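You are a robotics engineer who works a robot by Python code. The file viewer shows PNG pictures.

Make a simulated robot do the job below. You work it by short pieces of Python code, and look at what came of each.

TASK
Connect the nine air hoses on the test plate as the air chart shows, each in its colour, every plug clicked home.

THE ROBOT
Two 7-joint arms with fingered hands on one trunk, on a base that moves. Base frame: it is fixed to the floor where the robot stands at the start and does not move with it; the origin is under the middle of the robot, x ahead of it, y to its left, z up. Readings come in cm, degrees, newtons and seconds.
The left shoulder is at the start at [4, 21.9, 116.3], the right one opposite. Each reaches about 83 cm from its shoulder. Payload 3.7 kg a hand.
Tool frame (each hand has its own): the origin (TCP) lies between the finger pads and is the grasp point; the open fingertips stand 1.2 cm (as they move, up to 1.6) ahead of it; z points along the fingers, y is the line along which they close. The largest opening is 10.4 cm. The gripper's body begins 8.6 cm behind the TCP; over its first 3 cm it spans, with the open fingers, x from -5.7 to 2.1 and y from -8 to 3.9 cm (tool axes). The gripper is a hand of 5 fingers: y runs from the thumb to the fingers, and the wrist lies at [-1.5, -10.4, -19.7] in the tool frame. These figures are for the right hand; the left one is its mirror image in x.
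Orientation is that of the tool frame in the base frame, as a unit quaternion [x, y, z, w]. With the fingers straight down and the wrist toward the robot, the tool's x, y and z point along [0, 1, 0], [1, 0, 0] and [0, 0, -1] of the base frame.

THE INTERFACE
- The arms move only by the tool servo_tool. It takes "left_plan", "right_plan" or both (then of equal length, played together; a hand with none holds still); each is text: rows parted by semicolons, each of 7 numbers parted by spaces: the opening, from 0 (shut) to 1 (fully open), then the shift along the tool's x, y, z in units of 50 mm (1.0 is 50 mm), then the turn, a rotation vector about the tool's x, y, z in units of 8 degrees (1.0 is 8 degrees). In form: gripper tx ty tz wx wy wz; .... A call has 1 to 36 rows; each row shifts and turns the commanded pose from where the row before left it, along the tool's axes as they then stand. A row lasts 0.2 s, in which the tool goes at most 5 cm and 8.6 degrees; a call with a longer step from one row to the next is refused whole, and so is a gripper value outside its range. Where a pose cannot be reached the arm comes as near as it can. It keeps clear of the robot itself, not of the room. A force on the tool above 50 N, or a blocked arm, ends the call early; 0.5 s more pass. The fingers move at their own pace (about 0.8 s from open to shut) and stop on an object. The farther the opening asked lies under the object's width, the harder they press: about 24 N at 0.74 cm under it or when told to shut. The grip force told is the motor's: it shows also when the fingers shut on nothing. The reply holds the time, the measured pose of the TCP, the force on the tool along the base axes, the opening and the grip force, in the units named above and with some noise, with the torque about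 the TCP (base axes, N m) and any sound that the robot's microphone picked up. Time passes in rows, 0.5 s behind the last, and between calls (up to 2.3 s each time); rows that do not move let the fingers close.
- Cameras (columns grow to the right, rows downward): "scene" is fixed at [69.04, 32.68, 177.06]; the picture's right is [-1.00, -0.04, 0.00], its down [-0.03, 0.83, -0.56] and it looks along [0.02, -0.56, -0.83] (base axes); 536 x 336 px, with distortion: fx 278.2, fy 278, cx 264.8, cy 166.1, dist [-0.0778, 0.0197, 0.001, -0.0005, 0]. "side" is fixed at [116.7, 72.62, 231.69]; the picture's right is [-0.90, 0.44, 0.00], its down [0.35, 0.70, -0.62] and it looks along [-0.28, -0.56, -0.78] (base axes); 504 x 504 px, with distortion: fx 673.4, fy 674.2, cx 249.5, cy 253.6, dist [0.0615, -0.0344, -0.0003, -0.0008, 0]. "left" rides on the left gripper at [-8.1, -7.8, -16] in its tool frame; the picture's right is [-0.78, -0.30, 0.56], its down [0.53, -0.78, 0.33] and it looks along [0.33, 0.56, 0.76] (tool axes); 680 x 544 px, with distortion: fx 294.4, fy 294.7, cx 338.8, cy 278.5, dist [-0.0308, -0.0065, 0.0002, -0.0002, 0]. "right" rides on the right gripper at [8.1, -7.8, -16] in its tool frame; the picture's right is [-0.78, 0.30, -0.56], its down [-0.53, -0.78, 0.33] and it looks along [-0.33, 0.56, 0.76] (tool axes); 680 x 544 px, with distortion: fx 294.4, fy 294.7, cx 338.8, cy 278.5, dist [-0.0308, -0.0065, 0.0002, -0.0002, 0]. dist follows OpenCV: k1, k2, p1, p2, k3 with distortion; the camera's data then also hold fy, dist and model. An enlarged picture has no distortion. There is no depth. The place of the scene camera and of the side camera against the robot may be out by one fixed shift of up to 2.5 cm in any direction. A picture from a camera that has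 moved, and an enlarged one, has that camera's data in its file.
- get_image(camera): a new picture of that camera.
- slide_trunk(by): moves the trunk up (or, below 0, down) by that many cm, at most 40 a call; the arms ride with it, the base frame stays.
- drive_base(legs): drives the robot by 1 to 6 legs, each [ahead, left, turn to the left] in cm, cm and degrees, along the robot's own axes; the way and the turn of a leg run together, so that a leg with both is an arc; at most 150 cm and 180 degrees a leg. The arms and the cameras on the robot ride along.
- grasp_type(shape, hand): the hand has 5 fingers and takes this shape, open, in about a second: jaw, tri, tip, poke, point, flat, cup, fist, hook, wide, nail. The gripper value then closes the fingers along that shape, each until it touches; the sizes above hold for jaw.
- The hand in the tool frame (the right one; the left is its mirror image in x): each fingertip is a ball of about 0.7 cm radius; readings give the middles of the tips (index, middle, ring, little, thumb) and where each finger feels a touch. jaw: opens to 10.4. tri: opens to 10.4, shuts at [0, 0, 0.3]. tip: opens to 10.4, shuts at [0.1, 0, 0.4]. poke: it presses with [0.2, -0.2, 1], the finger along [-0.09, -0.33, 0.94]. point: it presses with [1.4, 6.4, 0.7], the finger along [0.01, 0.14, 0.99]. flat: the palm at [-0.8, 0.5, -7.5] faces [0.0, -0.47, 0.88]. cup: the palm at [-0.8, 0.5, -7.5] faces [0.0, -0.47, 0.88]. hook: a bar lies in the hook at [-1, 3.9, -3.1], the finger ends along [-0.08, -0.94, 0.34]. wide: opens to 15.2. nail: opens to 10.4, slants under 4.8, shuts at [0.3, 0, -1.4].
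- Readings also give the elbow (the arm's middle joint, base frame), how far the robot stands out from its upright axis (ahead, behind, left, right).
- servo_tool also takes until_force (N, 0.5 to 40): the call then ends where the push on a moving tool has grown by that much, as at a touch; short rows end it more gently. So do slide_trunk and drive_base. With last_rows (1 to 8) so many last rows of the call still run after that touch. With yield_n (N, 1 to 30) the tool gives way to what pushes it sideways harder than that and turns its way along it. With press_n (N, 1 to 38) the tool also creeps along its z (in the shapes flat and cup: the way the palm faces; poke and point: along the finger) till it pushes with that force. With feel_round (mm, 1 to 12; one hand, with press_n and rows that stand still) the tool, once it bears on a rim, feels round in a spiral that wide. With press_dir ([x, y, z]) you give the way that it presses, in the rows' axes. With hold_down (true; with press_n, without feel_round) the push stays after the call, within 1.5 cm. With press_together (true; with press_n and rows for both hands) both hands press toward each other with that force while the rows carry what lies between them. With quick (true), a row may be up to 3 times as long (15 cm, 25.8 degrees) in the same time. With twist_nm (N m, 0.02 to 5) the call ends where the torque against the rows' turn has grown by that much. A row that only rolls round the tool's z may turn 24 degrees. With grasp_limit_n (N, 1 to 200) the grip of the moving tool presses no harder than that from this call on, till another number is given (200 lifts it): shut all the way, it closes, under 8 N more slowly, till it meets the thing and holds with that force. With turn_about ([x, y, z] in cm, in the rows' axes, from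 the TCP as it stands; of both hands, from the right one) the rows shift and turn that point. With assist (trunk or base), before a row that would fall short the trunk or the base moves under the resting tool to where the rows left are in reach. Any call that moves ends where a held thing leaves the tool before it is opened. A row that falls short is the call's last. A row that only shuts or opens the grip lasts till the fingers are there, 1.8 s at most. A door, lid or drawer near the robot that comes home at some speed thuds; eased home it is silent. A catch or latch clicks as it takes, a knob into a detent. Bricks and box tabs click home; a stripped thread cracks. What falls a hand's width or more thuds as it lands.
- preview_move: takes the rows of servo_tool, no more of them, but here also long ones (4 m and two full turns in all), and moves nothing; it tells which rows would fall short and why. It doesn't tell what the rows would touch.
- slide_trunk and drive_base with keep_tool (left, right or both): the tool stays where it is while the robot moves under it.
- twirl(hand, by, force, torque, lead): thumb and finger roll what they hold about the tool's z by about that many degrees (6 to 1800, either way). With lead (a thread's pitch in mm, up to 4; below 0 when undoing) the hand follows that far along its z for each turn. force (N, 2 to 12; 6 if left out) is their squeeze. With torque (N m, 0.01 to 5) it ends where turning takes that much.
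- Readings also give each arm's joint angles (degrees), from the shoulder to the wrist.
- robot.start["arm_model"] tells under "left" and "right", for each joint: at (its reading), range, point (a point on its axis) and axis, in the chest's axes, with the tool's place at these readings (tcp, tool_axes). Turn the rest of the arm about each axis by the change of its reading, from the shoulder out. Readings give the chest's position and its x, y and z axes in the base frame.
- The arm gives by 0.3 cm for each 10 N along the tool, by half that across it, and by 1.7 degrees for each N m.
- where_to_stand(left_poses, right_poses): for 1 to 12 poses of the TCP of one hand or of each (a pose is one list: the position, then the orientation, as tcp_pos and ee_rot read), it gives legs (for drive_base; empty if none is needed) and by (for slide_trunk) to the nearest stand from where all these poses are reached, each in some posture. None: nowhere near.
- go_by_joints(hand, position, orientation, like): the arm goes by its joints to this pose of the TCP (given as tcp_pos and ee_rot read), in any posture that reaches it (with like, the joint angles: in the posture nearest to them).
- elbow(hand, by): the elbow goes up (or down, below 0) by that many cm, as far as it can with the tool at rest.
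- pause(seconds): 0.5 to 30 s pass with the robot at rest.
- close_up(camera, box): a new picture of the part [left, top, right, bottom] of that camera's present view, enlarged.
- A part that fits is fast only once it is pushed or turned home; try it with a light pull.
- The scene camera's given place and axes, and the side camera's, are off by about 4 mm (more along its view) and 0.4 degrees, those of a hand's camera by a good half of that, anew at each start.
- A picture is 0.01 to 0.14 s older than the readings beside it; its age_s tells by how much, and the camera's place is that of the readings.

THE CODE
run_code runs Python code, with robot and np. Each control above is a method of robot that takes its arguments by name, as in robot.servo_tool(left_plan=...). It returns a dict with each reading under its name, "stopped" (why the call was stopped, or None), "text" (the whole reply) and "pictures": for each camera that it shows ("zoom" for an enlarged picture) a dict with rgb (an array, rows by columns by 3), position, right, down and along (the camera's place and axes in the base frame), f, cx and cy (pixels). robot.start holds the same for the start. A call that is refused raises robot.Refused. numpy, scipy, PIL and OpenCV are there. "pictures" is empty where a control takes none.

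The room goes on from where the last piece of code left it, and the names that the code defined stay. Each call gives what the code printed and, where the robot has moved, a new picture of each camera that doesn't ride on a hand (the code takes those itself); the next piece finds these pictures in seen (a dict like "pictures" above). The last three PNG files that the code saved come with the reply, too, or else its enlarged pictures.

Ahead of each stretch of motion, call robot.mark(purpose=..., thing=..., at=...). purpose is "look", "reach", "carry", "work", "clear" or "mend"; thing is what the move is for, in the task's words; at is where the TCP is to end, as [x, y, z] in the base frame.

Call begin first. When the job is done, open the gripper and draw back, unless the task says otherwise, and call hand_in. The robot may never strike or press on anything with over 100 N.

Request:
begin()

```text
The code runs in /workdir/runs/start0.
time_s: 0.0
left_tcp_pos: [52.67, 5.14, 115.97]
left_ee_rot: [0.708, 0.707, 0.0, 0.0]
left_force: [-0.5, 0.2, -1.1]
left_ft_torque: [-0.04, 0.02, 0.01]
left_grip_width: 10.36
left_gripper_force: 0.0
left_shape: jaw
left_fingertips: [[-0.56, 5.81, 0.3], [1.06, 5.91, 0.43], [2.79, 6.02, -0.02], [4.33, 5.67, -1.91], [0.04, -5.9, 0.18]]
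left_joint angles: [97.7, 20.0, -63.0, 92.3, 62.2, -105.3, 61.9]
left_elbow: [33.85, 31.34, 121.31]
right_tcp_pos: [37.96, -31.35, 113.34]
right_ee_rot: [0.708, 0.707, 0.0, -0.001]
right_force: [-0.7, -0.7, 0.1]
right_ft_torque: [-0.02, -0.02, -0.05]
right_grip_width: 10.34
right_gripper_force: 0.0
right_shape: jaw
right_fingertips: [[0.64, 5.77, 0.31], [-1.05, 5.93, 0.4], [-2.8, 5.9, -0.02], [-4.28, 5.72, -1.92], [0.14, -5.93, 0.24]]
right_joint angles: [-1.1, 107.7, 30.0, 127.3, -84.6, 74.1, -133.3]
right_elbow: [6.03, -51.84, 126.9]
trunk travel left (down, up): [-40.0, 7.1]
robot x, y, heading: [-0.04, 0.12, -0.1]
stands out: [60.2, 34.4, 38.3, 59.6]
chest position: [0.28, -0.19, 116.31]
chest axes: [[1.0, 0.0, -0.0017], [0.0, 1.0, 0.0014], [0.0017, -0.0014, 1.0]]
at 0 s; pictures: scene, side
```

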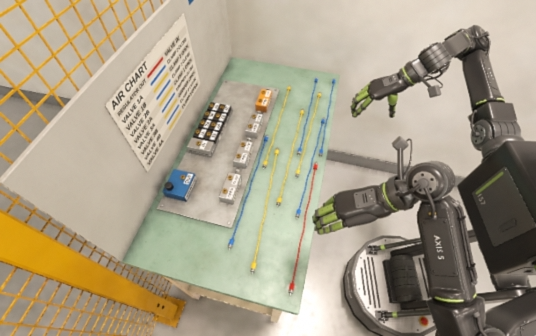

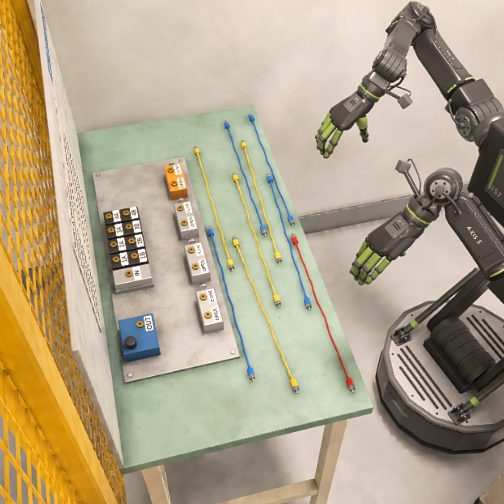

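```python
import numpy as np, cv2, json, os
from PIL import Image
print(robot.start.keys())
print({k:(v.keys()) for k,v in robot.start['pictures'].items()})
print(robot.start['arm_model'])
def save(p,name):
    Image.fromarray(np.asarray(p['rgb']).astype(np.uint8)).save(name)
r=robot.close_up(camera='scene',box=[95,5,215,180])
print(r['text'])
z=r['pictures']['zoom']; print({k:v for k,v in z.items() if k!='rgb'}, z['rgb'].shape)
save(z,'chart.png')
r=robot.close_up(camera='side',box=[85,145,255,390]); z2=r['pictures']['zoom']; save(z2,'plate.png'); print(z2['rgb'].shape)
r=robot.close_up(camera='scene',box=[150,75,290,235]); z3=r['pictures']['zoom']; save(z3,'plate2.png')
```

```text
dict_keys(['stopped', 'text', 'time_s', 'left_tcp_pos', 'left_ee_rot', 'left_force', 'left_ft_torque', 'left_grip_width', 'left_gripper_force', 'left_shape', 'left_fingertips', 'left_joint angles', 'left_elbow', 'right_tcp_pos', 'right_ee_rot', 'right_force', 'right_ft_torque', 'right_grip_width', 'right_gripper_force', 'right_shape', 'right_fingertips', 'right_joint angles', 'right_elbow', 'trunk travel left (down, up)', 'robot x, y, heading', 'stands out', 'chest position', 'chest axes', 'pictures', 'arm_model'])
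{'scene': dict_keys(['position', 'right', 'down', 'along', 'f', 'cx', 'cy', 'fy', 'dist', 'model', 'age_s', 'rgb']), 'right': dict_keys(['position', 'right', 'down', 'along', 'f', 'cx', 'cy', 'fy', 'dist', 'model', 'age_s', 'rgb']), 'left': dict_keys(['position', 'right', 'down', 'along', 'f', 'cx', 'cy', 'fy', 'dist', 'model', 'age_s', 'rgb']), 'side': dict_keys(['position', 'right', 'down', 'along', 'f', 'cx', 'cy', 'fy', 'dist', 'model', 'age_s', 'rgb'])}
{'left': {'at': [97.68, 20.02, -63.04, 92.26, 62.18, -105.26, 61.86], 'range': [[-66.0, 170.0], [-23.0, 147.0], [-147.0, 147.0], [2.0, 144.0], [-164.0, 164.0], [-115.0, 115.0], [-172.0, 172.0]], 'point': [[3.81, 15.22, 0.04], [3.81, 22.07, 0.04], [12.67, 25.33, 1.24], [33.82, 31.26, 5.04], [37.61, 23.92, 9.88], [41.67, 7.0, 19.56], [44.99, 6.99, 15.18]], 'axis': [[0.0, -1.0, 0.0014], [-0.1353, 0.0014, 0.9908], [-0.9309, -0.3425, -0.1267], [0.2744, -0.4271, -0.8616], [-0.2041, 0.8497, -0.4862], [-0.7031, -0.4728, -0.5312], [-0.6034, 0.0015, 0.7974]], 'slides': [False, False, False, False, False, False, False], 'tcp': [52.16, 5.46, -0.14], 'tool_axes': [[-0.0001, 1.0, -0.002], [1.0, 0.0002, 0.002], [0.002, -0.002, -1.0]]}, 'right': {'at': [-1.14, 107.68, 29.95, 127.34, -84.61, 74.15, -133.34], 'range': [[-66.0, 170.0], [-23.0, 147.0], [-147.0, 147.0], [2.0, 144.0], [-164.0, 164.0], [-115.0, 115.0], [-172.0, 172.0]], 'point': [[3.81, -14.9, 0.09], [3.81, -21.76, 0.09], [3.86, -30.82, 3.0], [5.73, -51.66, 10.69], [13.29, -46.44, 13.42], [27.07, -32.53, 17.01], [30.4, -32.54, 12.63]], 'axis': [[0.0, -1.0, 0.0014], [-0.9998, 0.0, 0.0182], [0.0055, -0.9524, 0.3049], [-0.4841, 0.2642, 0.8341], [0.6923, 0.6987, 0.1804], [-0.5783, 0.6867, -0.4405], [0.6043, -0.0021, -0.7967]], 'slides': [False, False, False, False, False, False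, False], 'tcp': [37.58, -31.08, -2.68], 'tool_axes': [[0.0017, 1.0, -0.0014], [1.0, -0.0017, 0.0032], [0.0032, -0.0014, -1.0]]}}
1.80 times; it has an f, cx and cy of its own
{'position': array([ 69.04,  32.68, 177.06]), 'right': array([-0.9992, -0.0409,  0.    ]), 'down': array([-0.0339,  0.8273, -0.5607]), 'along': array([ 0.023 , -0.5602, -0.828 ]), 'f': 501.5, 'cx': 473.8, 'cy': 306.1, 'age_s': 0.112} (332, 536, 3)
(504, 504, 3)
at 0 s; pictures: chart.png, plate.png, plate2.png
```

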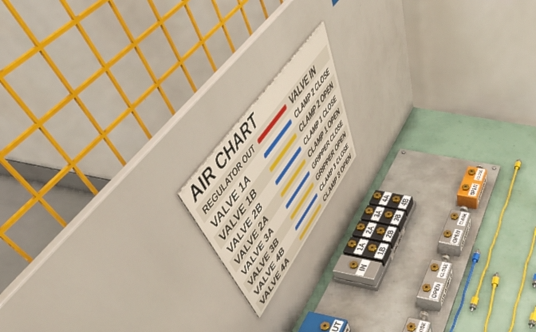

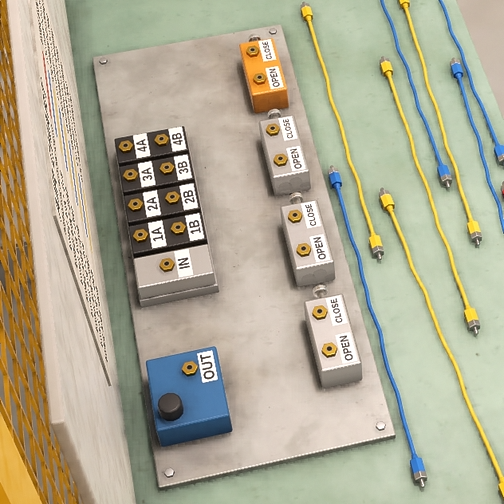

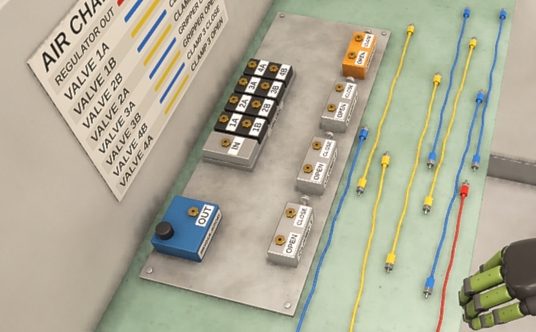

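```python
for c in ['left','right']:
    r=robot.get_image(camera=c); p=r['pictures'][c]; save(p,c+'.png'); print({k:v for k,v in p.items() if k!='rgb'})
r=robot.close_up(camera='scene',box=[100,10,205,110]); save(r['pictures']['zoom'],'chart.png'); print(r['text'])
```

```text
{'position': array([ 44.72,  -2.84, 131.92]), 'right': array([-0.2949, -0.7772, -0.556 ]), 'down': array([-0.7774,  0.5334, -0.3333]), 'along': array([ 0.5556,  0.3338, -0.7615]), 'f': 294.4, 'cx': 338.8, 'cy': 278.5, 'fy': 294.7, 'dist': array([-0.0308, -0.0065,  0.0002, -0.0002,  0.    ]), 'model': 'radial', 'age_s': 0.114}
{'position': array([ 30.38, -23.25, 129.36]), 'right': array([ 0.2959, -0.7772,  0.5554]), 'down': array([-0.777 , -0.534 , -0.3334]), 'along': array([ 0.5556, -0.3329, -0.7619]), 'f': 294.4, 'cx': 338.8, 'cy': 278.5, 'fy': 294.7, 'dist': array([-0.0308, -0.0065,  0.0002, -0.0002,  0.    ]), 'model': 'radial', 'age_s': 0.093}
3.08 times; it has an f, cx and cy of its own
at 0 s; pictures: left.png, right.png, chart.png
```

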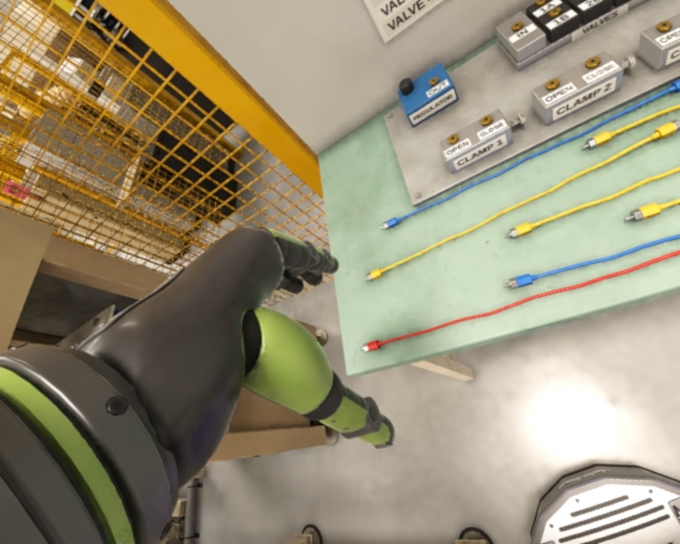

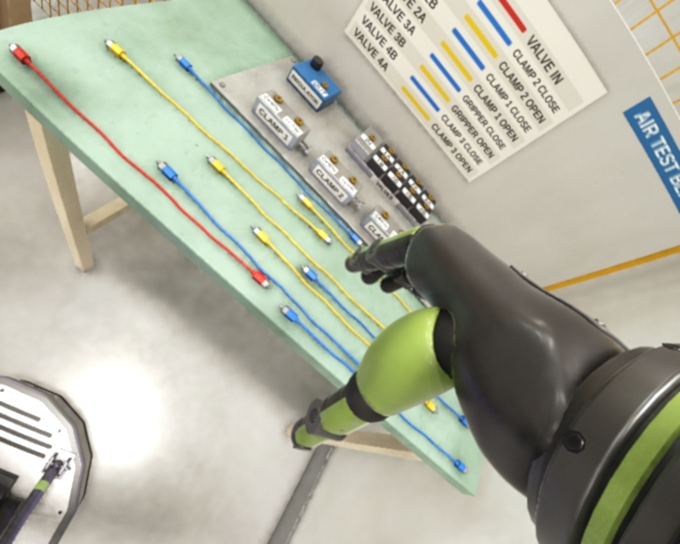

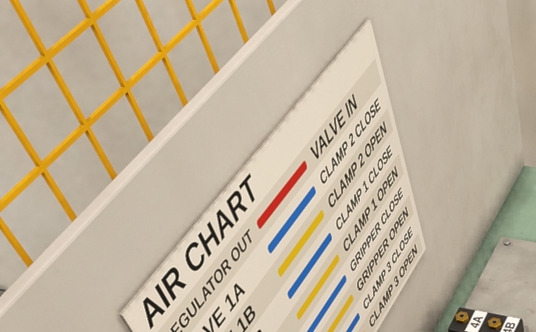

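```python
r=robot.close_up(camera='right',box=[335,0,615,190]); zc=r['pictures']['zoom']; save(zc,'chartR.png'); print(r['text'])
r=robot.close_up(camera='scene',box=[100,60,205,178]); save(r['pictures']['zoom'],'chart.png'); print(r['text'])
r=robot.close_up(camera='left',box=[380,0,680,210]); save(r['pictures']['zoom'],'plateL.png'); print(r['text'])
```

```text
2.19 times; it has an f, cx and cy of its own
2.71 times; it has an f, cx and cy of its own
1.84 times; it has an f, cx and cy of its own
at 0 s; pictures: chartR.png, chart.png, plateL.png
```

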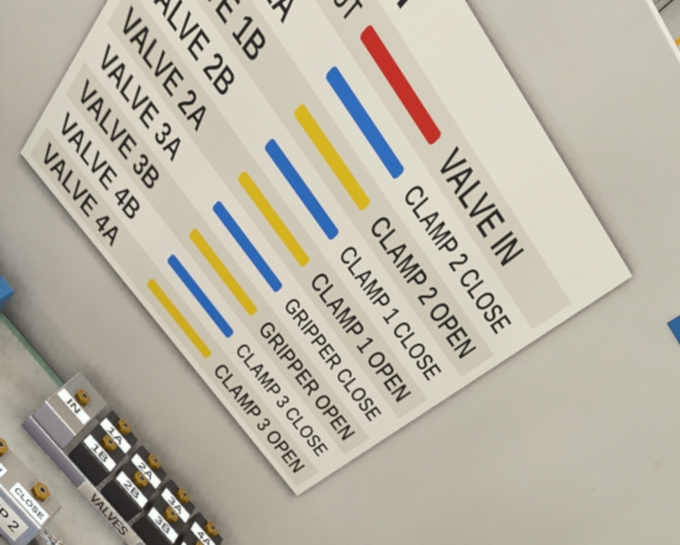

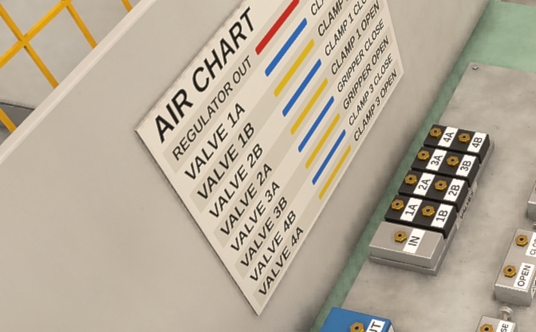

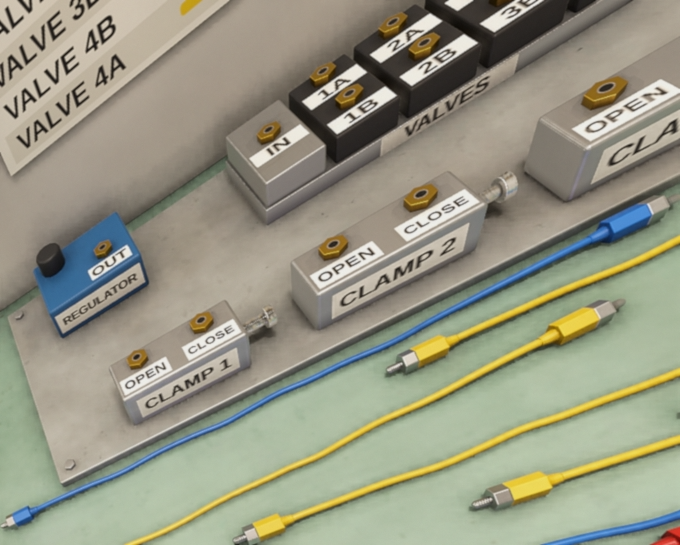

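```python
from scipy.spatial.transform import Rotation as Rot
from scipy.optimize import least_squares
def cam_R(p): return np.array([p['right'],p['down'],p['along']],float)
def proj(p,X):
    X=np.atleast_2d(np.asarray(X,float)); c=(X-p['position'])@cam_R(p).T
    x=c[:,0]/c[:,2]; y=c[:,1]/c[:,2]
    if 'dist' in p:
        k1,k2,p1,p2,k3=p['dist']; r2=x*x+y*y; d=1+k1*r2+k2*r2**2+k3*r2**3
        x,y=x*d+2*p1*x*y+p2*(r2+2*x*x), y*d+p1*(r2+2*y*y)+2*p2*x*y
    return np.c_[p['f']*x+p['cx'],p.get('fy',p['f'])*y+p['cy']]
def ray(p,uv):
    u,v=uv
    if 'dist' in p:
        K=np.array([[p['f'],0,p['cx']],[0,p['fy'],p['cy']],[0,0,1.]])
        x,y=cv2.undistortPointsIter(np.array([[[u,v]]],float),K,np.array(p['dist'],float),None,None,(3,50,1e-9))[0,0]
    else: x=(u-p['cx'])/p['f']; y=(v-p['cy'])/p['f']
    d=np.array([x,y,1.])@cam_R(p); return d/np.linalg.norm(d)
def onz(p,uv,z):
    d=ray(p,uv); return p['position']+d*(z-p['position'][2])/d[2]
def tri(obs):
    A=np.zeros((3,3)); b=np.zeros(3)
    for p,uv in obs:
        d=ray(p,uv); M=np.eye(3)-np.outer(d,d); A+=M; b+=M@p['position']
    X=np.linalg.solve(A,b)
    res=[float(np.linalg.norm(np.cross(X-p['position'],ray(p,uv)))) for p,uv in obs]
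    return X,res
def zoom(cam,box):
    return robot.close_up(camera=cam,box=[int(round(b)) for b in box])['pictures']['zoom']
def show(p,name,scale=1.0,pts=None,grid=50,crop=None,lines=None):
    im=np.asarray(p['rgb']).astype(np.uint8).copy(); ox=oy=0
    if crop is not None:
        ox,oy,x1,y1=[int(c) for c in crop]; ox=max(ox,0); oy=max(oy,0); im=im[oy:y1,ox:x1]
    h,w=im.shape[:2]
    im=cv2.resize(im,None,fx=scale,fy=scale,interpolation=cv2.INTER_CUBIC)
    T=lambda u,v:(int(round((u-ox+.5)*scale-.5)),int(round((v-oy+.5)*scale-.5)))
    if grid:
        for u in range((ox//grid+1)*grid,ox+w,grid):
            a=T(u,oy); cv2.line(im,(a[0],0),(a[0],8),(255,0,255),1); cv2.putText(im,str(u),(a[0]+2,18),0,0.38,(255,0,255),1)
        for v in range((oy//grid+1)*grid,oy+h,grid):
            a=T(ox,v); cv2.line(im,(0,a[1]),(8,a[1]),(255,0,255),1); cv2.putText(im,str(v),(10,a[1]+4),0,0.38,(255,0,255),1)
    if lines is not None:
        for L in lines:
            for a,b in zip(L[:-1],L[1:]): cv2.line(im,T(*a),T(*b),(0,255,255),1,cv2.LINE_AA)
    if pts is not None:
        for i,q in enumerate(pts):
            a=T(q[0],q[1]); cv2.drawMarker(im,a,(255,0,0),cv2.MARKER_CROSS,7,1); cv2.putText(im,str(q[2]) if len(q)>2 else '',(a[0]+5,a[1]-5),0,0.4,(255,0,0),1)
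    Image.fromarray(im).save(name); return im
Z={}
Z['side_v']=zoom('side',[95,200,165,295]); show(Z['side_v'],'a.png',1.5)
Z['left_v']=zoom('left',[490,0,640,110]); show(Z['left_v'],'b.png',1.3)
Z['right_v']=zoom('right',[300,110,450,245]); show(Z['right_v'],'c.png',1.3)
for k,v in Z.items(): print(k,v['f'],v['cx'],v['cy'],v['rgb'].shape,v['along'])
```

```text
side_v 3580.8 885.4 284.3 (504, 504, 3) [-0.2763 -0.5598 -0.7812]
left_v 1069.3 -561.8 1158.8 (545, 680, 3) [ 0.5556  0.3338 -0.7615]
right_v 1164.9 193.6 677.6 (545, 680, 3) [ 0.5556 -0.3329 -0.7619]
at 0 s; pictures: a.png, b.png, c.png
```

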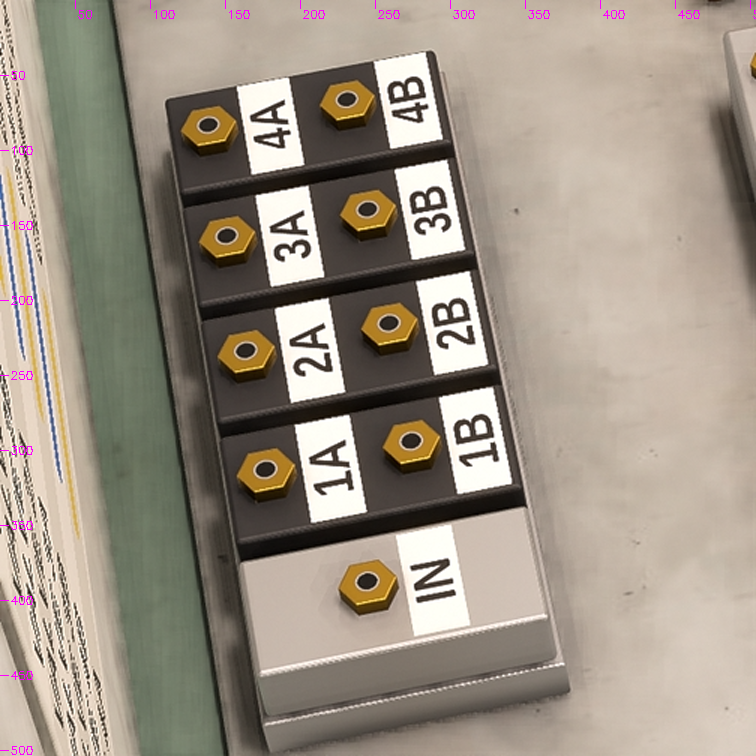

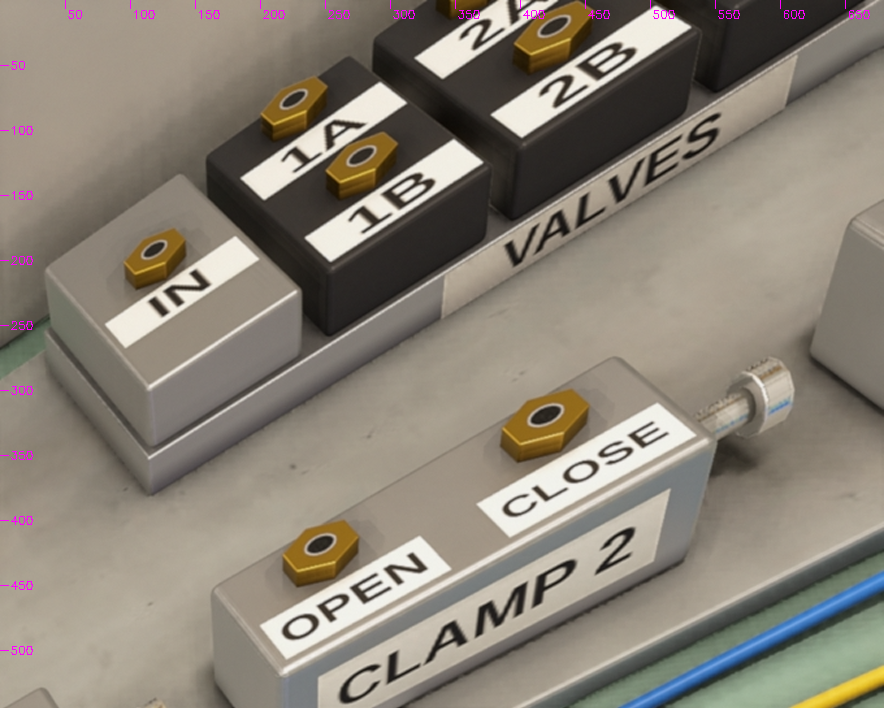

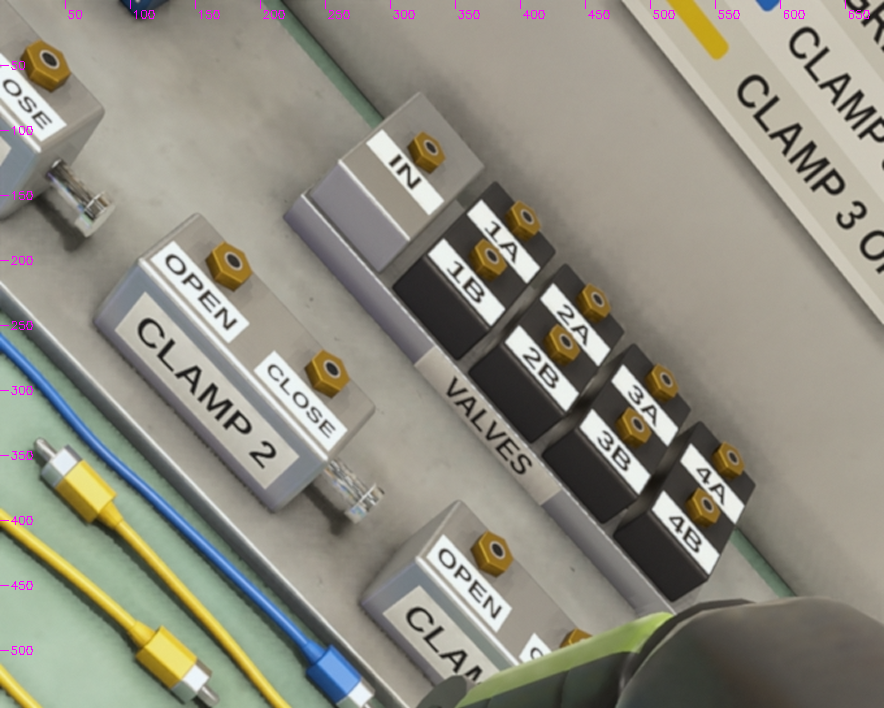

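```python
S=robot.start['pictures']
man={'IN':((244.5,388),(118,192),(329,114)),'1A':((177,313),(226,77),(404,167)),'1B':((273.5,294),(278,121),(377,197)),
     '2B':((259,215),(425,20),(434,262))}
for k,(a,b,c) in man.items():
    print(k,tri([(Z['left_v'],b),(Z['right_v'],c)]), tri([(Z['side_v'],a),(Z['left_v'],b),(Z['right_v'],c)]))
print('C2open',tri([(Z['left_v'],(246,419)),(Z['right_v'],(178,202))]))
print('C2close',tri([(Z['left_v'],(420,320)),(Z['right_v'],(254,285))]))
```

```text
IN (array([ 97.78598161, -34.70352905,  91.78616539]), [0.15912143869913456, 0.15912143869916734]) (array([ 98.1405965 , -35.03797714,  91.7415704 ]), [0.5440835749090104, 0.4005433174814918, 0.21850698433345148])
1A (array([ 99.09626293, -40.49858563,  91.84111391]), [0.21019702034665166, 0.21019702034666024]) (array([ 99.56856967, -40.91617402,  91.73150074]), [0.5531958605686171, 0.45182941929086795, 0.23328458253227286])
1B (array([ 94.46227516, -39.49935092,  91.83540018]), [0.22502007487826273, 0.22502007487827935]) (array([ 94.85901162, -39.89541413,  91.75845815]), [0.5665420856724915, 0.47433524029849267, 0.22543625829896025])
2B (array([ 93.41490201, -44.54517136,  91.87367832]), [0.21510335842169737, 0.21510335842167264]) (array([ 93.78235531, -44.97055735,  91.8170856 ]), [0.5853201932496023, 0.4724428719040018, 0.23273217399142715])
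C2open (array([ 81.78376886, -29.35438898,  91.68555067]), [0.1927292057965784, 0.19272920579659464])
C2close (array([ 80.55523985, -34.81883708,  91.72148855]), [0.21596698415360985, 0.21596698415361845])
at 0 s; pictures: none, as the robot has not moved
```

```python
side_px={'OUT':(140,324),'IN':(129.5,274),'1A':(116,259),'1B':(134.5,255.5),'2A':(113.5,244.5),'2B':(131.5,241),'3A':(111,230),'3B':(129,226.5),'4A':(109,215.5),'4B':(126,212.5),
 'C1O':(208,315),'C1C':(203.5,297),'C2O':(195.5,266),'C2C':(191.5,250),'C3O':(184,223),'C3C':(180.5,207.5),'GO':(174,183),'GC':(171,170)}
def find_hole(z,uv0,rad):
    im=np.asarray(z['rgb']).astype(np.float32); g=im.mean(2)
    u0,v0=uv0; H,W=g.shape
    yy,xx=np.mgrid[:H,:W]
    # brass mask
    R,G,B=im[...,0],im[...,1],im[...,2]
    brass=(R>B*1.7)&(R>70)&(G>B*1.3)&(G<R*0.88)
    brass=cv2.morphologyEx(brass.astype(np.uint8),cv2.MORPH_OPEN,np.ones((2,2),np.uint8))
    n,lab,st,ce=cv2.connectedComponentsWithStats(brass)
    best=None
    for i in range(1,n):
        if st[i,4]<30: continue
        d=np.hypot(*(ce[i]-[u0,v0]))
        if d<rad and (best is None or d<best[0]): best=(d,i)
    if best is None: return None
    m=(lab==best[1]).astype(np.uint8)
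    pts=cv2.findNonZero(m); hull=cv2.convexHull(pts); hm=np.zeros_like(m); cv2.fillConvexPoly(hm,hull,1)
    hm=cv2.erode(hm,np.ones((3,3),np.uint8))
    inner=(hm>0)&(m==0)&(R<B*1.5+10)
    if inner.sum()<8: return None
    vals=g[inner]; lo,hi=np.percentile(vals,10),np.percentile(vals,90); thr=(lo+hi)/2
    dark=(inner&(g<thr)).astype(np.uint8)
    n2,l2,s2,c2=cv2.connectedComponentsWithStats(dark)
    if n2<2: return None
    j=1+np.argmax(s2[1:,4])
    return c2[j],s2[j,4]
P0={k:onz(S['side'],v,91.4) for k,v in side_px.items()}
OBS={}
tiles=[]
for cam in ['side','scene','left','right']:
    row=[]
    for k,X in P0.items():
        Xg=X+(np.array([-0.6,0.4,0.4]) if cam in('left','right') else 0)
        uv=proj(S[cam],Xg)[0]; H,W=S[cam]['rgb'].shape[:2]
        t=np.zeros((70,70,3),np.uint8)
        if 3<uv[0]<W-3 and 3<uv[1]<H-3:
            hw=W/12; hh=H/12
            box=[max(0,uv[0]-hw),max(0,uv[1]-hh),min(W,uv[0]+hw),min(H,uv[1]+hh)]
            try:
                z=zoom(cam,box); q=proj(z,Xg)[0]
                d=np.linalg.norm(Xg-z['position']); f=find_hole(z,q,z['f']*1.8/d)
                im=np.asarray(z['rgb']).astype(np.uint8).copy()
                if f is not None:
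                    OBS[(cam,k)]=({a:b for a,b in z.items() if a!='rgb'},f[0]); q=f[0]
                    cv2.drawMarker(im,(int(round(q[0])),int(round(q[1]))),(0,255,0),cv2.MARKER_CROSS,5,1)
                t=cv2.getRectSubPix(im,(70,70),(float(q[0]),float(q[1])))
            except Exception as e: print(cam,k,e)
        cv2.putText(t,k,(2,10),0,0.35,(255,0,255),1)
        row.append(t)
    tiles.append(np.hstack(row[:9])); tiles.append(np.hstack(row[9:]))
Image.fromarray(cv2.resize(np.vstack(tiles),None,fx=1.6,fy=1.6)).save('a.png')
```

```text
at 0 s; pictures: a.png
```

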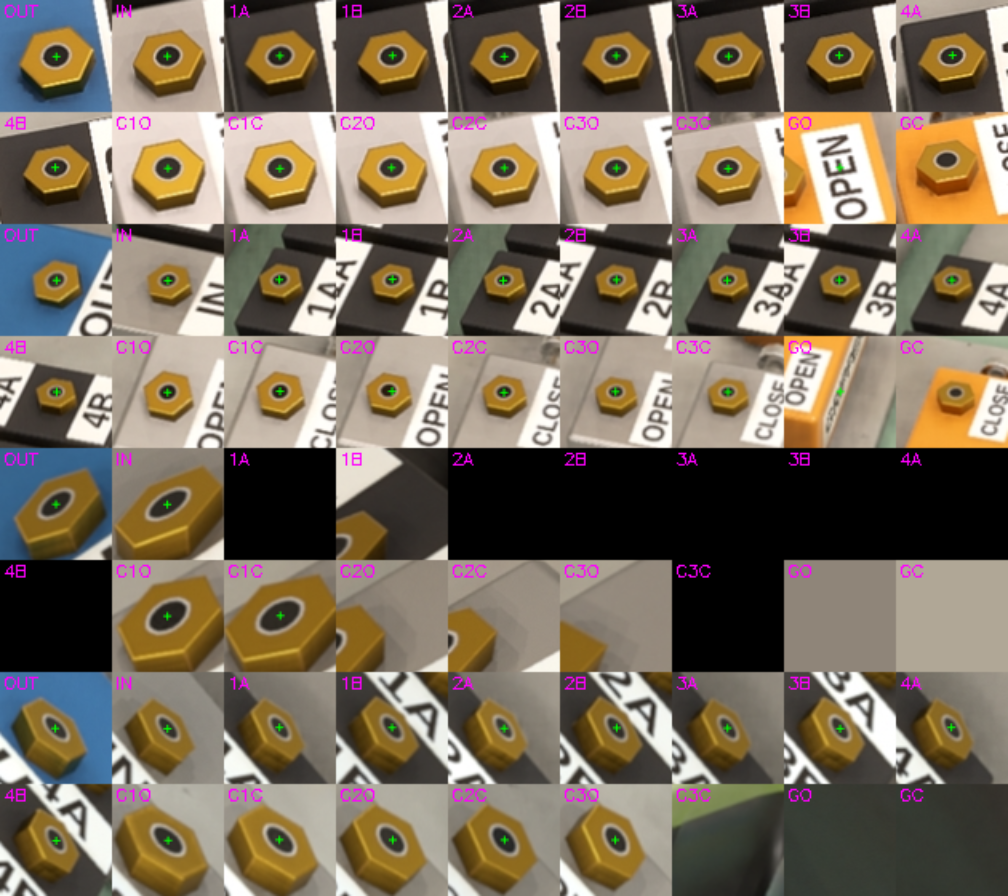

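```python
def rectify(p,c,half,res,z=None,ang=0.):
    # top view: up = +x', left = +y' (turned by ang)
    n=int(2*half[0]/res); m=int(2*half[1]/res)
    a=(half[0]-(np.arange(n)+.5)*res); b=(half[1]-(np.arange(m)+.5)*res)
    A,B=np.meshgrid(a,b,indexing='ij'); ca,sa=np.cos(np.radians(ang)),np.sin(np.radians(ang))
    X=np.stack([c[0]+ca*A-sa*B,c[1]+sa*A+ca*B,np.full_like(A,c[2] if z is None else z)],-1)
    uv=proj(p,X.reshape(-1,3)).reshape(n,m,2).astype(np.float32)
    im=cv2.remap(np.asarray(p['rgb']).astype(np.uint8),uv[...,0],uv[...,1],cv2.INTER_LINEAR)
    return im,X
def ring_find(p,c,half=2.0,res=0.02,r0=0.29,r1=0.39):
    im,X=rectify(p,c,(half,half),res)
    n=int(0.62/res); yy,xx=np.mgrid[-n:n+1,-n:n+1]*res; r=np.hypot(xx,yy)
    T=np.zeros(r.shape+(3,),np.float32); T[:]=(170,120,35); T[r<r1]=(190,180,170); T[r<r0]=(40,35,35)
    T=cv2.GaussianBlur(T,(0,0),1.2)
    sc=cv2.matchTemplate(im.astype(np.float32),T,cv2.TM_CCOEFF_NORMED)
    _,mx,_,(j,i)=cv2.minMaxLoc(sc)
    di=dj=0
    if 0<i<sc.shape[0]-1 and 0<j<sc.shape[1]-1:
        di=0.5*(sc[i-1,j]-sc[i+1,j])/(sc[i-1,j]-2*sc[i,j]+sc[i+1,j]); dj=0.5*(sc[i,j-1]-sc[i,j+1])/(sc[i,j-1]-2*sc[i,j]+sc[i,j+1])
    Xw=X[i+n,j+n]+np.array([-di*res,-dj*res,0])
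    t=im[i:i+2*n+1,j:j+2*n+1].copy()
    return Xw,proj(p,Xw)[0],mx,t
def zoom_at(cam,pose,X,frac=12):
    uv=proj(pose,X)[0]; H,W=S[cam]['rgb'].shape[:2]
    if not(0<uv[0]<W and 0<uv[1]<H): return None
    hw=W/frac; hh=H/frac
    u=min(max(uv[0],hw),W-hw); v=min(max(uv[1],hh),H-hh)
    return zoom(cam,[u-hw,v-hh,u+hw,v+hh])
meta=lambda z:{a:b for a,b in z.items() if a!='rgb'}
OBS={}; tiles=[]
for cam in ['side','scene','left','right']:
    row=[]
    for k,X in P0.items():
        Xg=X+(np.array([-0.8,1.0,0.4]) if cam in('left','right') else 0)
        t=np.zeros((63,63,3),np.uint8)
        z=zoom_at(cam,S[cam],Xg)
        if z is not None:
            Xw,uv,mx,t=ring_find(z,Xg)
            if mx>0.7: OBS[(cam,k)]=(meta(z),uv)
            cv2.putText(t,'%.2f'%mx,(2,60),0,0.35,(0,255,0),1)
        cv2.putText(t,k,(2,10),0,0.35,(255,0,255),1); row.append(t)
    tiles.append(np.hstack(row[:9])); tiles.append(np.hstack(row[9:]))
Image.fromarray(cv2.resize(np.vstack(tiles),None,fx=1.6,fy=1.6)).save('a.png')
print(len(OBS))
```

```text
59
at 0 s; pictures: a.png
```

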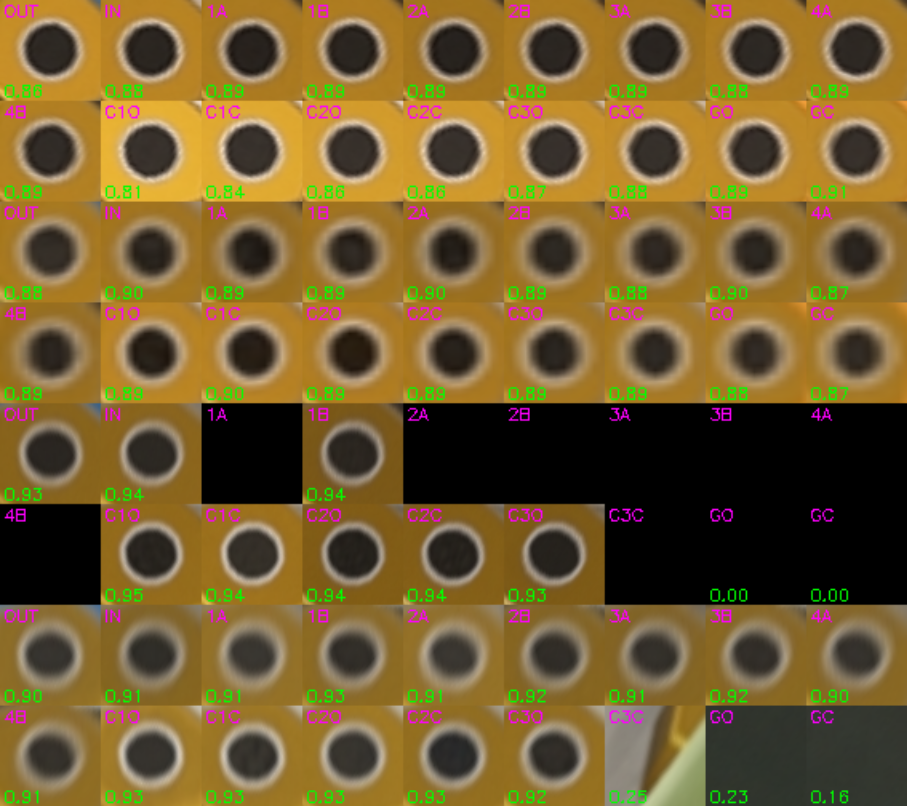

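```python
CAMS=['side','scene','left','right']
CAL={c:np.zeros(6) for c in CAMS}; SHIFT=np.zeros(3)
def corr(p,cam,cal=None,shift=None):
    cal=CAL[cam] if cal is None else cal; shift=SHIFT if shift is None else shift
    q=dict(p); R=cam_R(p)
    R2=Rot.from_rotvec(np.radians(cal[3:])).as_matrix()@R
    q['position']=p['position']+cal[:3]@R+(shift if cam in('side','scene') else 0)
    q['right'],q['down'],q['along']=R2
    return q
names=list(P0)
def unpack(x):
    cal={c:x[6*i:6*i+6] for i,c in enumerate(CAMS)}; return cal,x[24:27],{k:x[27+3*i:30+3*i] for i,k in enumerate(names)}
def resid(x):
    cal,sh,P=unpack(x); r=[]
    for (cam,k),(p,uv) in OBS.items():
        q=corr(p,cam,cal[cam],sh); d=np.linalg.norm(P[k]-q['position'])
        r+=list((proj(q,P[k])[0]-uv)/q['f']*d/0.03)
    for c in CAMS:
        s=(0.4,0.4) if c in('side','scene') else (0.2,0.2)
        r+=list(cal[c][:3]/s[0])+list(cal[c][3:]/s[1])
    r+=list(sh/1.3)
    # level blocks
    for grp in (['IN','1A','1B','2A','2B','3A','3B','4A','4B'],['C1O','C1C','C2O','C2C','C3O','C3C'],['GO','GC']):
        zs=np.array([P[k][2] for k in grp]); r+=list((zs-zs.mean())/0.02)
    return np.array(r)
x0=np.r_[np.zeros(27),np.concatenate([P0[k] for k in names])]
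sol=least_squares(resid,x0); CAL,SHIFT,PORT=unpack(sol.x)
np.set_printoptions(precision=2,suppress=True,linewidth=150)
print(sol.cost,len(sol.fun),np.abs(sol.fun).max()); print(CAL,SHIFT)
cov=np.linalg.inv(sol.jac.T@sol.jac); print(np.sqrt(np.diag(cov))[27:33])
for k in names: print(k,PORT[k])
d=PORT['4B']-PORT['1B']; print(np.degrees(np.arctan2(d[1],d[0]))+90, np.linalg.norm(d)/3)
d=PORT['C3C']-PORT['C1O']; print(np.degrees(np.arctan2(d[1],d[0]))+90)
```

```text
5.198137097287167 162 1.1206942866831728
{'side': array([ 0.25,  0.15, -0.18,  0.08, -0.1 , -0.1 ]), 'scene': array([-0.12, -0.22,  0.34,  0.07,  0.1 ,  0.11]), 'left': array([-0.05, -0.19, -0.15,  0.05,  0.06,  0.05]), 'right': array([-0.22,  0.06,  0.05,  0.02,  0.04, -0.14])} [ 0.14 -0.58 -1.22]
[0.4  0.21 0.3  0.38 0.24 0.3 ]
OUT [101.   -19.16  91.65]
IN [ 98.13 -34.82  91.65]
1A [ 99.54 -40.66  91.65]
1B [ 94.84 -39.64  91.66]
2A [ 98.44 -45.75  91.65]
2B [ 93.74 -44.74  91.66]
3A [ 97.35 -50.84  91.66]
3B [ 92.64 -49.82  91.66]
4A [ 96.25 -55.92  91.66]
4B [ 91.55 -54.93  91.66]
C1O [ 85.16 -14.19  91.7 ]
C1C [ 83.97 -19.66  91.7 ]
C2O [ 81.88 -29.35  91.7 ]
C2C [ 80.71 -34.83  91.7 ]
C3O [ 78.62 -44.52  91.7 ]
C3C [ 77.43 -50.    91.7 ]
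GO [ 75.34 -59.69  91.71]
GC [ 74.16 -65.16  91.71]
-12.14421507376737 5.212445118655075
-12.170909945706427
at 0 s; pictures: none, as the robot has not moved
```

```python
Z['sideA']=corr(zoom('side',[185,105,325,255]),'side'); show(Z['sideA'],'a.png',1.8)
Z['sideB']=corr(zoom('side',[195,220,375,405]),'side'); show(Z['sideB'],'b.png',1.8)
Z['leftB']=corr(zoom('left',[350,150,560,365]),'left'); show(Z['leftB'],'c.png',1.4)
```

```text
at 0 s; pictures: a.png, b.png, c.png
```

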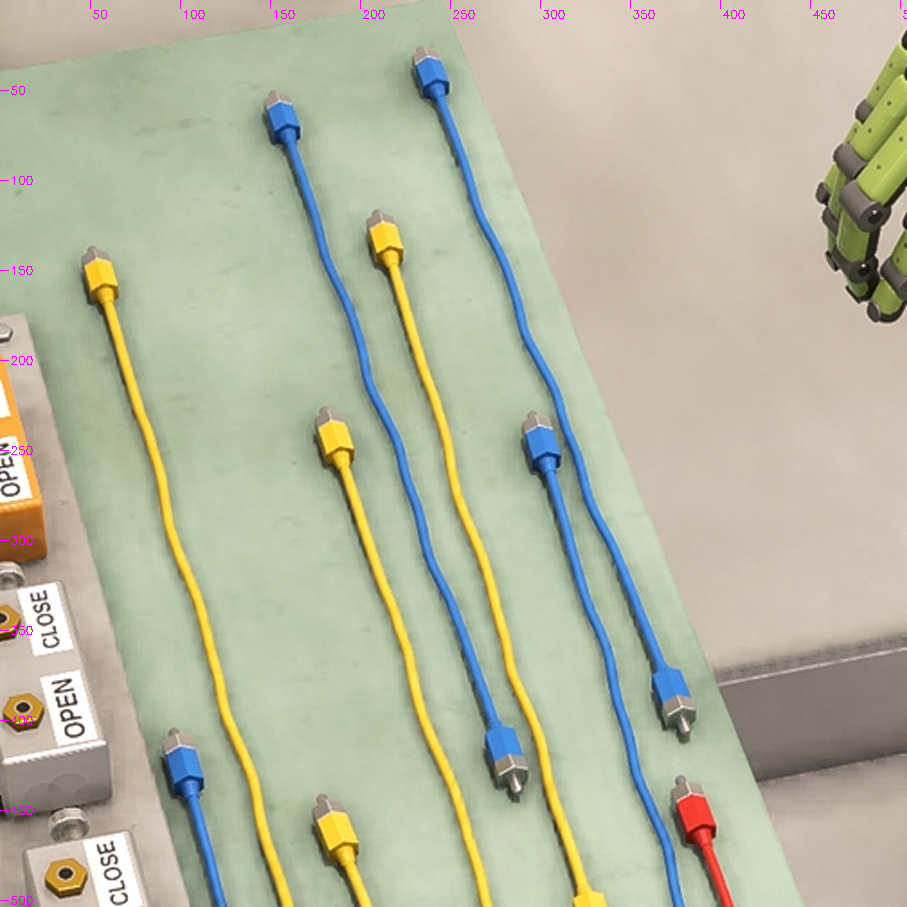

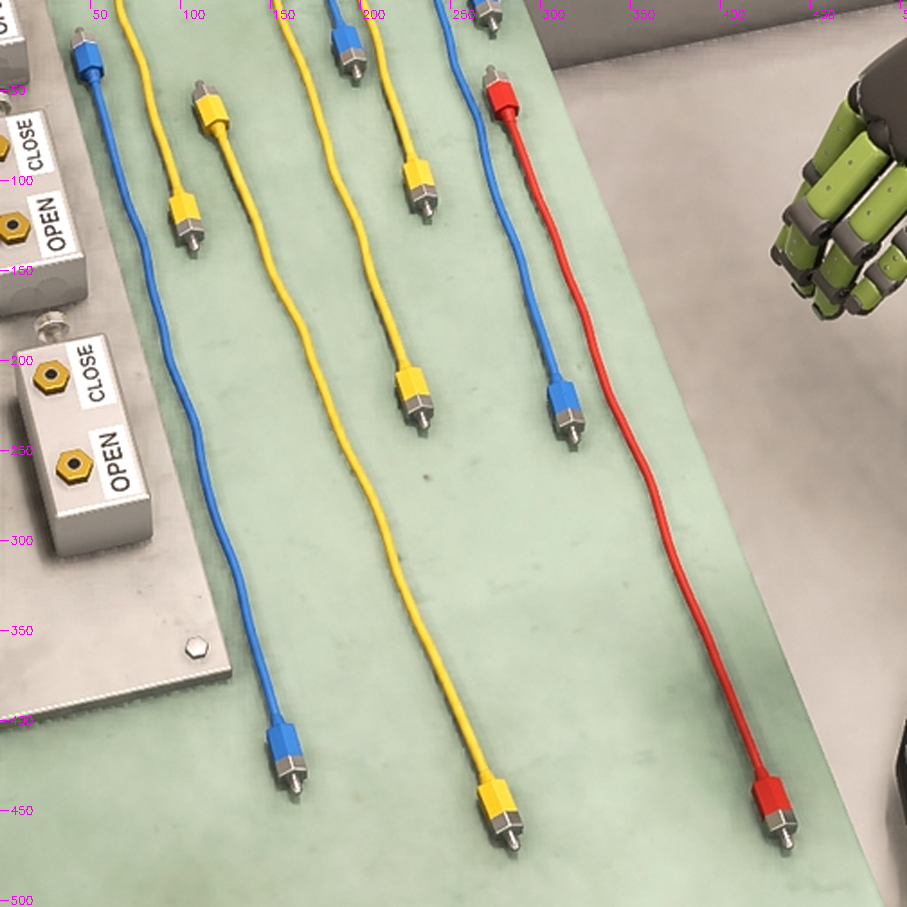

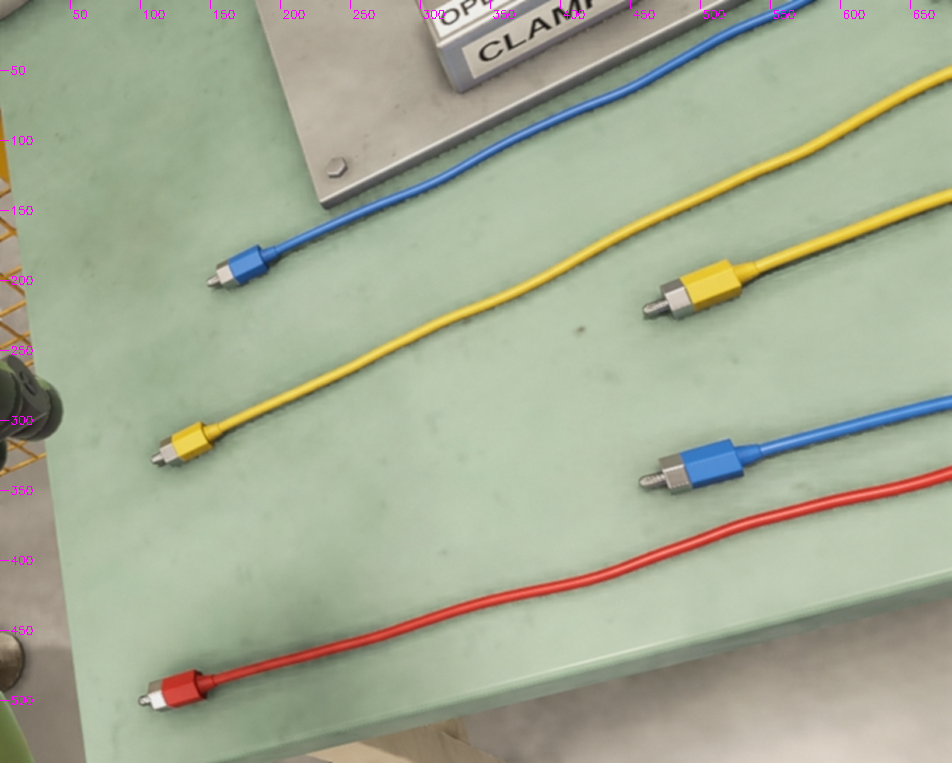

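```python
a,b=Z['sideB'],Z['leftB']
for n,u,v in [('spot',(427/1.8,477/1.8),(580/1.4,329/1.4)),('platecorner',(231/1.8,669/1.8),(324/1.4,203/1.4)),('screw',(197/1.8,646/1.8),(337/1.4,165/1.4)),
  ('tipB',(296/1.8,794/1.8),(208/1.4,283/1.4)),('tipY',(515/1.8,848/1.8),(152/1.4,461/1.4)),('tipR',(788/1.8,848/1.8),(139/1.4,701/1.4)),('tipY2',(424/1.8,428/1.8),(644/1.4,312/1.4)),('tipB2',(574/1.8,443/1.8),(641/1.4,483/1.4))]:
    print(n,tri([(a,u),(b,v)]))
ANG=-12.16
ca,sa=np.cos(np.radians(ANG)),np.sin(np.radians(ANG))
U=np.array([ca,sa,0]); V=np.array([-sa,ca,0]); W=np.array([0,0,1.])
def uv_(X): X=np.asarray(X); return np.array([X@U,X@V,X[2]])
def xy_(q): return q[0]*U+q[1]*V+q[2]*W
for k in names: print(k,uv_(PORT[k]))
```

```text
spot (array([67.88, -8.76, 86.18]), [0.039150964875316115, 0.039150964875324774])
platecorner (array([82.06, -2.79, 86.71]), [0.04216071507620978, 0.04216071507620202])
screw (array([83.16, -4.41, 87.34]), [0.06633087026381414, 0.06633087026383941])
tipB (array([82.25,  4.77, 86.68]), [0.04067347631909938, 0.040673476319105666])
tipY (array([74.2 , 12.05, 86.8 ]), [0.008363614932406982, 0.008363614932396122])
tipR (array([62.58, 17.81, 86.79]), [0.03762424844076614, 0.03762424844076384])
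tipY2 (array([ 66.76, -11.13,  86.72]), [0.033162539709614525, 0.03316253970960385])
tipB2 (array([60.22, -6.86, 86.72]), [0.006136143464323889, 0.006136143464332404])
OUT [102.77   2.55  91.65]
IN [103.26 -13.37  91.65]
1A [105.87 -18.78  91.65]
1B [101.06 -18.77  91.66]
2A [105.87 -23.98  91.65]
2B [101.06 -23.99  91.66]
3A [105.87 -29.2   91.66]
3B [101.06 -29.18  91.66]
4A [105.87 -34.39  91.66]
4B [101.06 -34.41  91.66]
C1O [86.24  4.06 91.7 ]
C1C [86.23 -1.54 91.7 ]
C2O [ 86.23 -11.44  91.7 ]
C2C [ 86.23 -17.05  91.7 ]
C3O [ 86.23 -26.96  91.7 ]
C3C [ 86.23 -32.57  91.7 ]
GO [ 86.23 -42.48  91.71]
GC [ 86.23 -48.08  91.71]
at 0 s; pictures: none, as the robot has not moved
```

```python
def topview(p,u0,u1,v0,v1,z,res,name=None,step=5,pts=None,lines=None):
    c=xy_([(u0+u1)/2,(v0+v1)/2,z])
    im,X=rectify(p,c,((u1-u0)/2,(v1-v0)/2),res,ang=ANG); im=im.copy()
    T=lambda u,v:(int(round((v1-v)/res-.5)),int(round((u1-u)/res-.5)))
    if step:
        for u in np.arange(np.ceil(u0/step)*step,u1,step):
            y=T(u,v1)[1]; cv2.line(im,(0,y),(8,y),(255,0,255),1); cv2.putText(im,'%g'%u,(10,y+4),0,0.38,(255,0,255),1)
        for v in np.arange(np.ceil(v0/step)*step,v1,step):
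            x=T(u1,v)[0]; cv2.line(im,(x,0),(x,8),(255,0,255),1); cv2.putText(im,'%g'%v,(x+2,18),0,0.38,(255,0,255),1)
    if lines is not None:
        for L in lines:
            for a,b in zip(L[:-1],L[1:]): cv2.line(im,T(a[0],a[1]),T(b[0],b[1]),(0,255,255),1,cv2.LINE_AA)
    if pts is not None:
        for q in pts:
            a=T(q[0],q[1]); cv2.drawMarker(im,a,(255,0,0),cv2.MARKER_CROSS,7,1)
            if len(q)>2: cv2.putText(im,str(q[2]),(a[0]+5,a[1]-5),0,0.4,(255,0,0),1)
    if name: Image.fromarray(im).save(name)
    return im
Z['sideAll']=corr(zoom('side',[60,95,380,480]),'side')
topview(Z['sideAll'],48,118,-80,45,86.8,0.1,'a.png')
Z['sceneAll']=corr(zoom('scene',[120,50,345,320]),'scene')
topview(Z['sceneAll'],48,118,-80,45,86.8,0.1,'b.png')
```

```text
at 0 s; pictures: a.png, b.png
```

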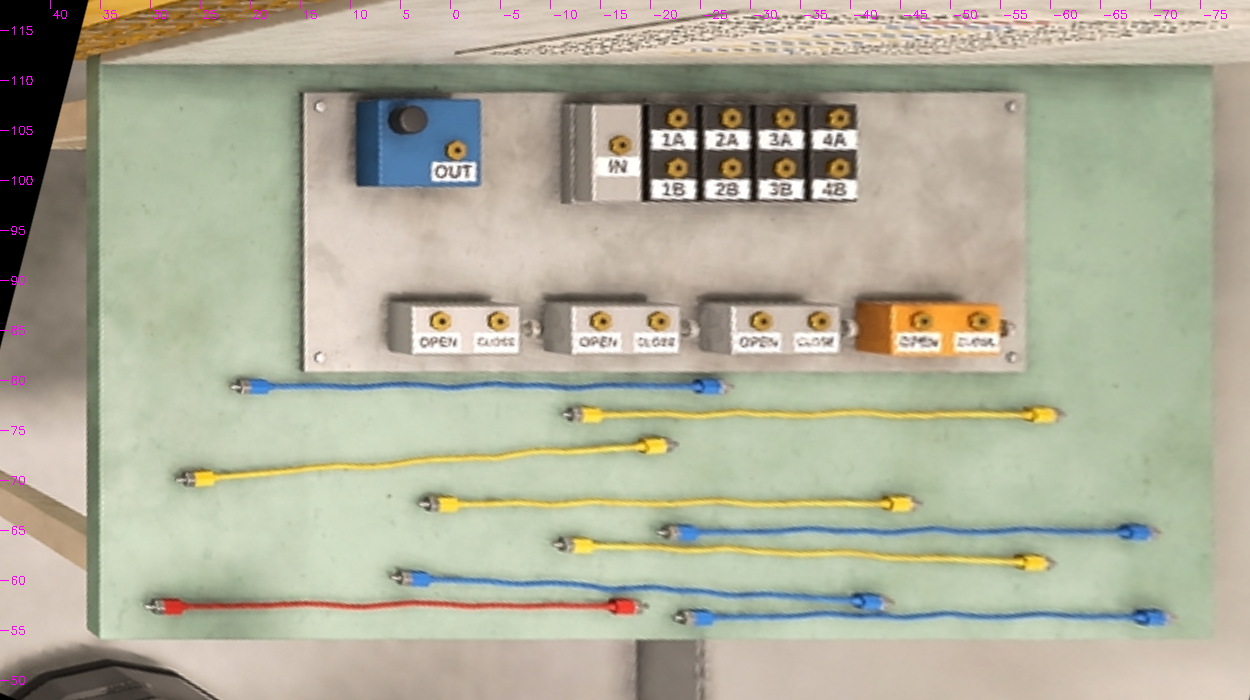

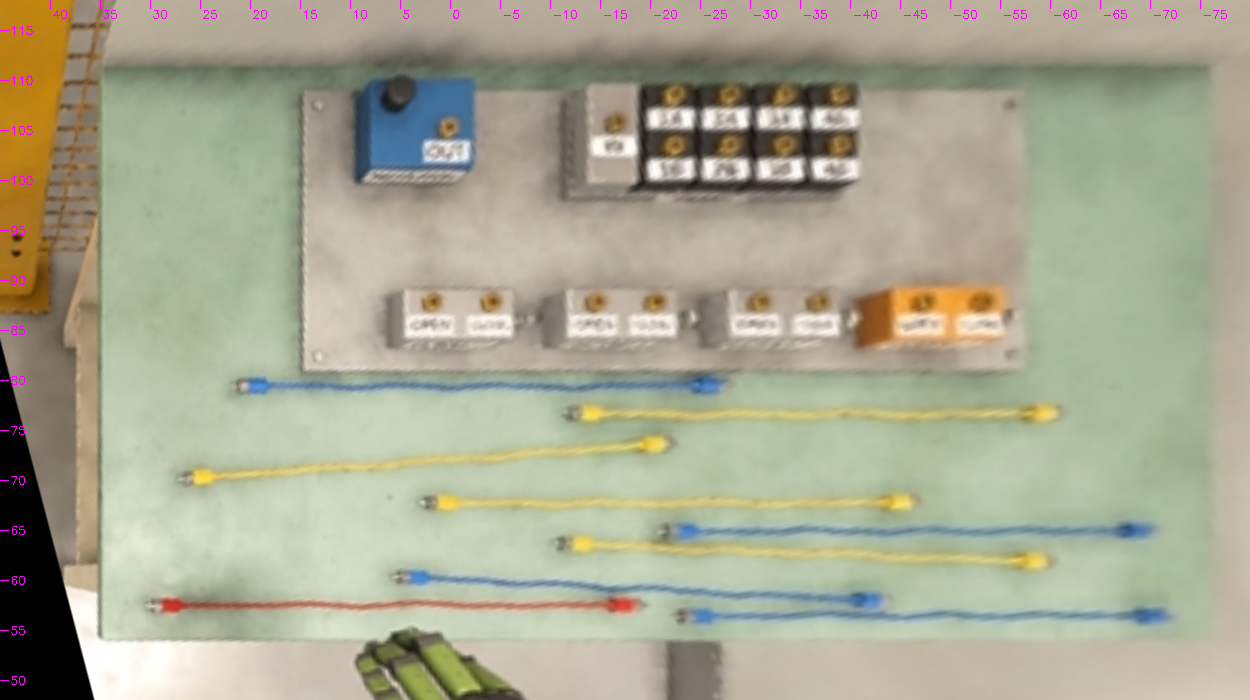

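```python
pl=corr(S['left'],'left'); pr=corr(S['right'],'right')
X=xy_([60.2,3.5,86.8])
z=corr(zoom_at('left',pl,X),'left'); im1=topview(z,58.2,62.2,0.5,7,86.8,0.01,step=1)
z=corr(zoom_at('right',pr,X),'right'); im2=topview(z,58.2,62.2,0.5,7,86.8,0.01,step=1)
Image.fromarray(np.vstack([im1,im2])).save('a.png')
z=zoom('side',[300,0,504,330]); show(z,'b.png',1.8)
z=zoom('scene',[300,20,536,336]); show(z,'c.png',1.8)
```

```text
at 0 s; pictures: a.png, b.png, c.png
```

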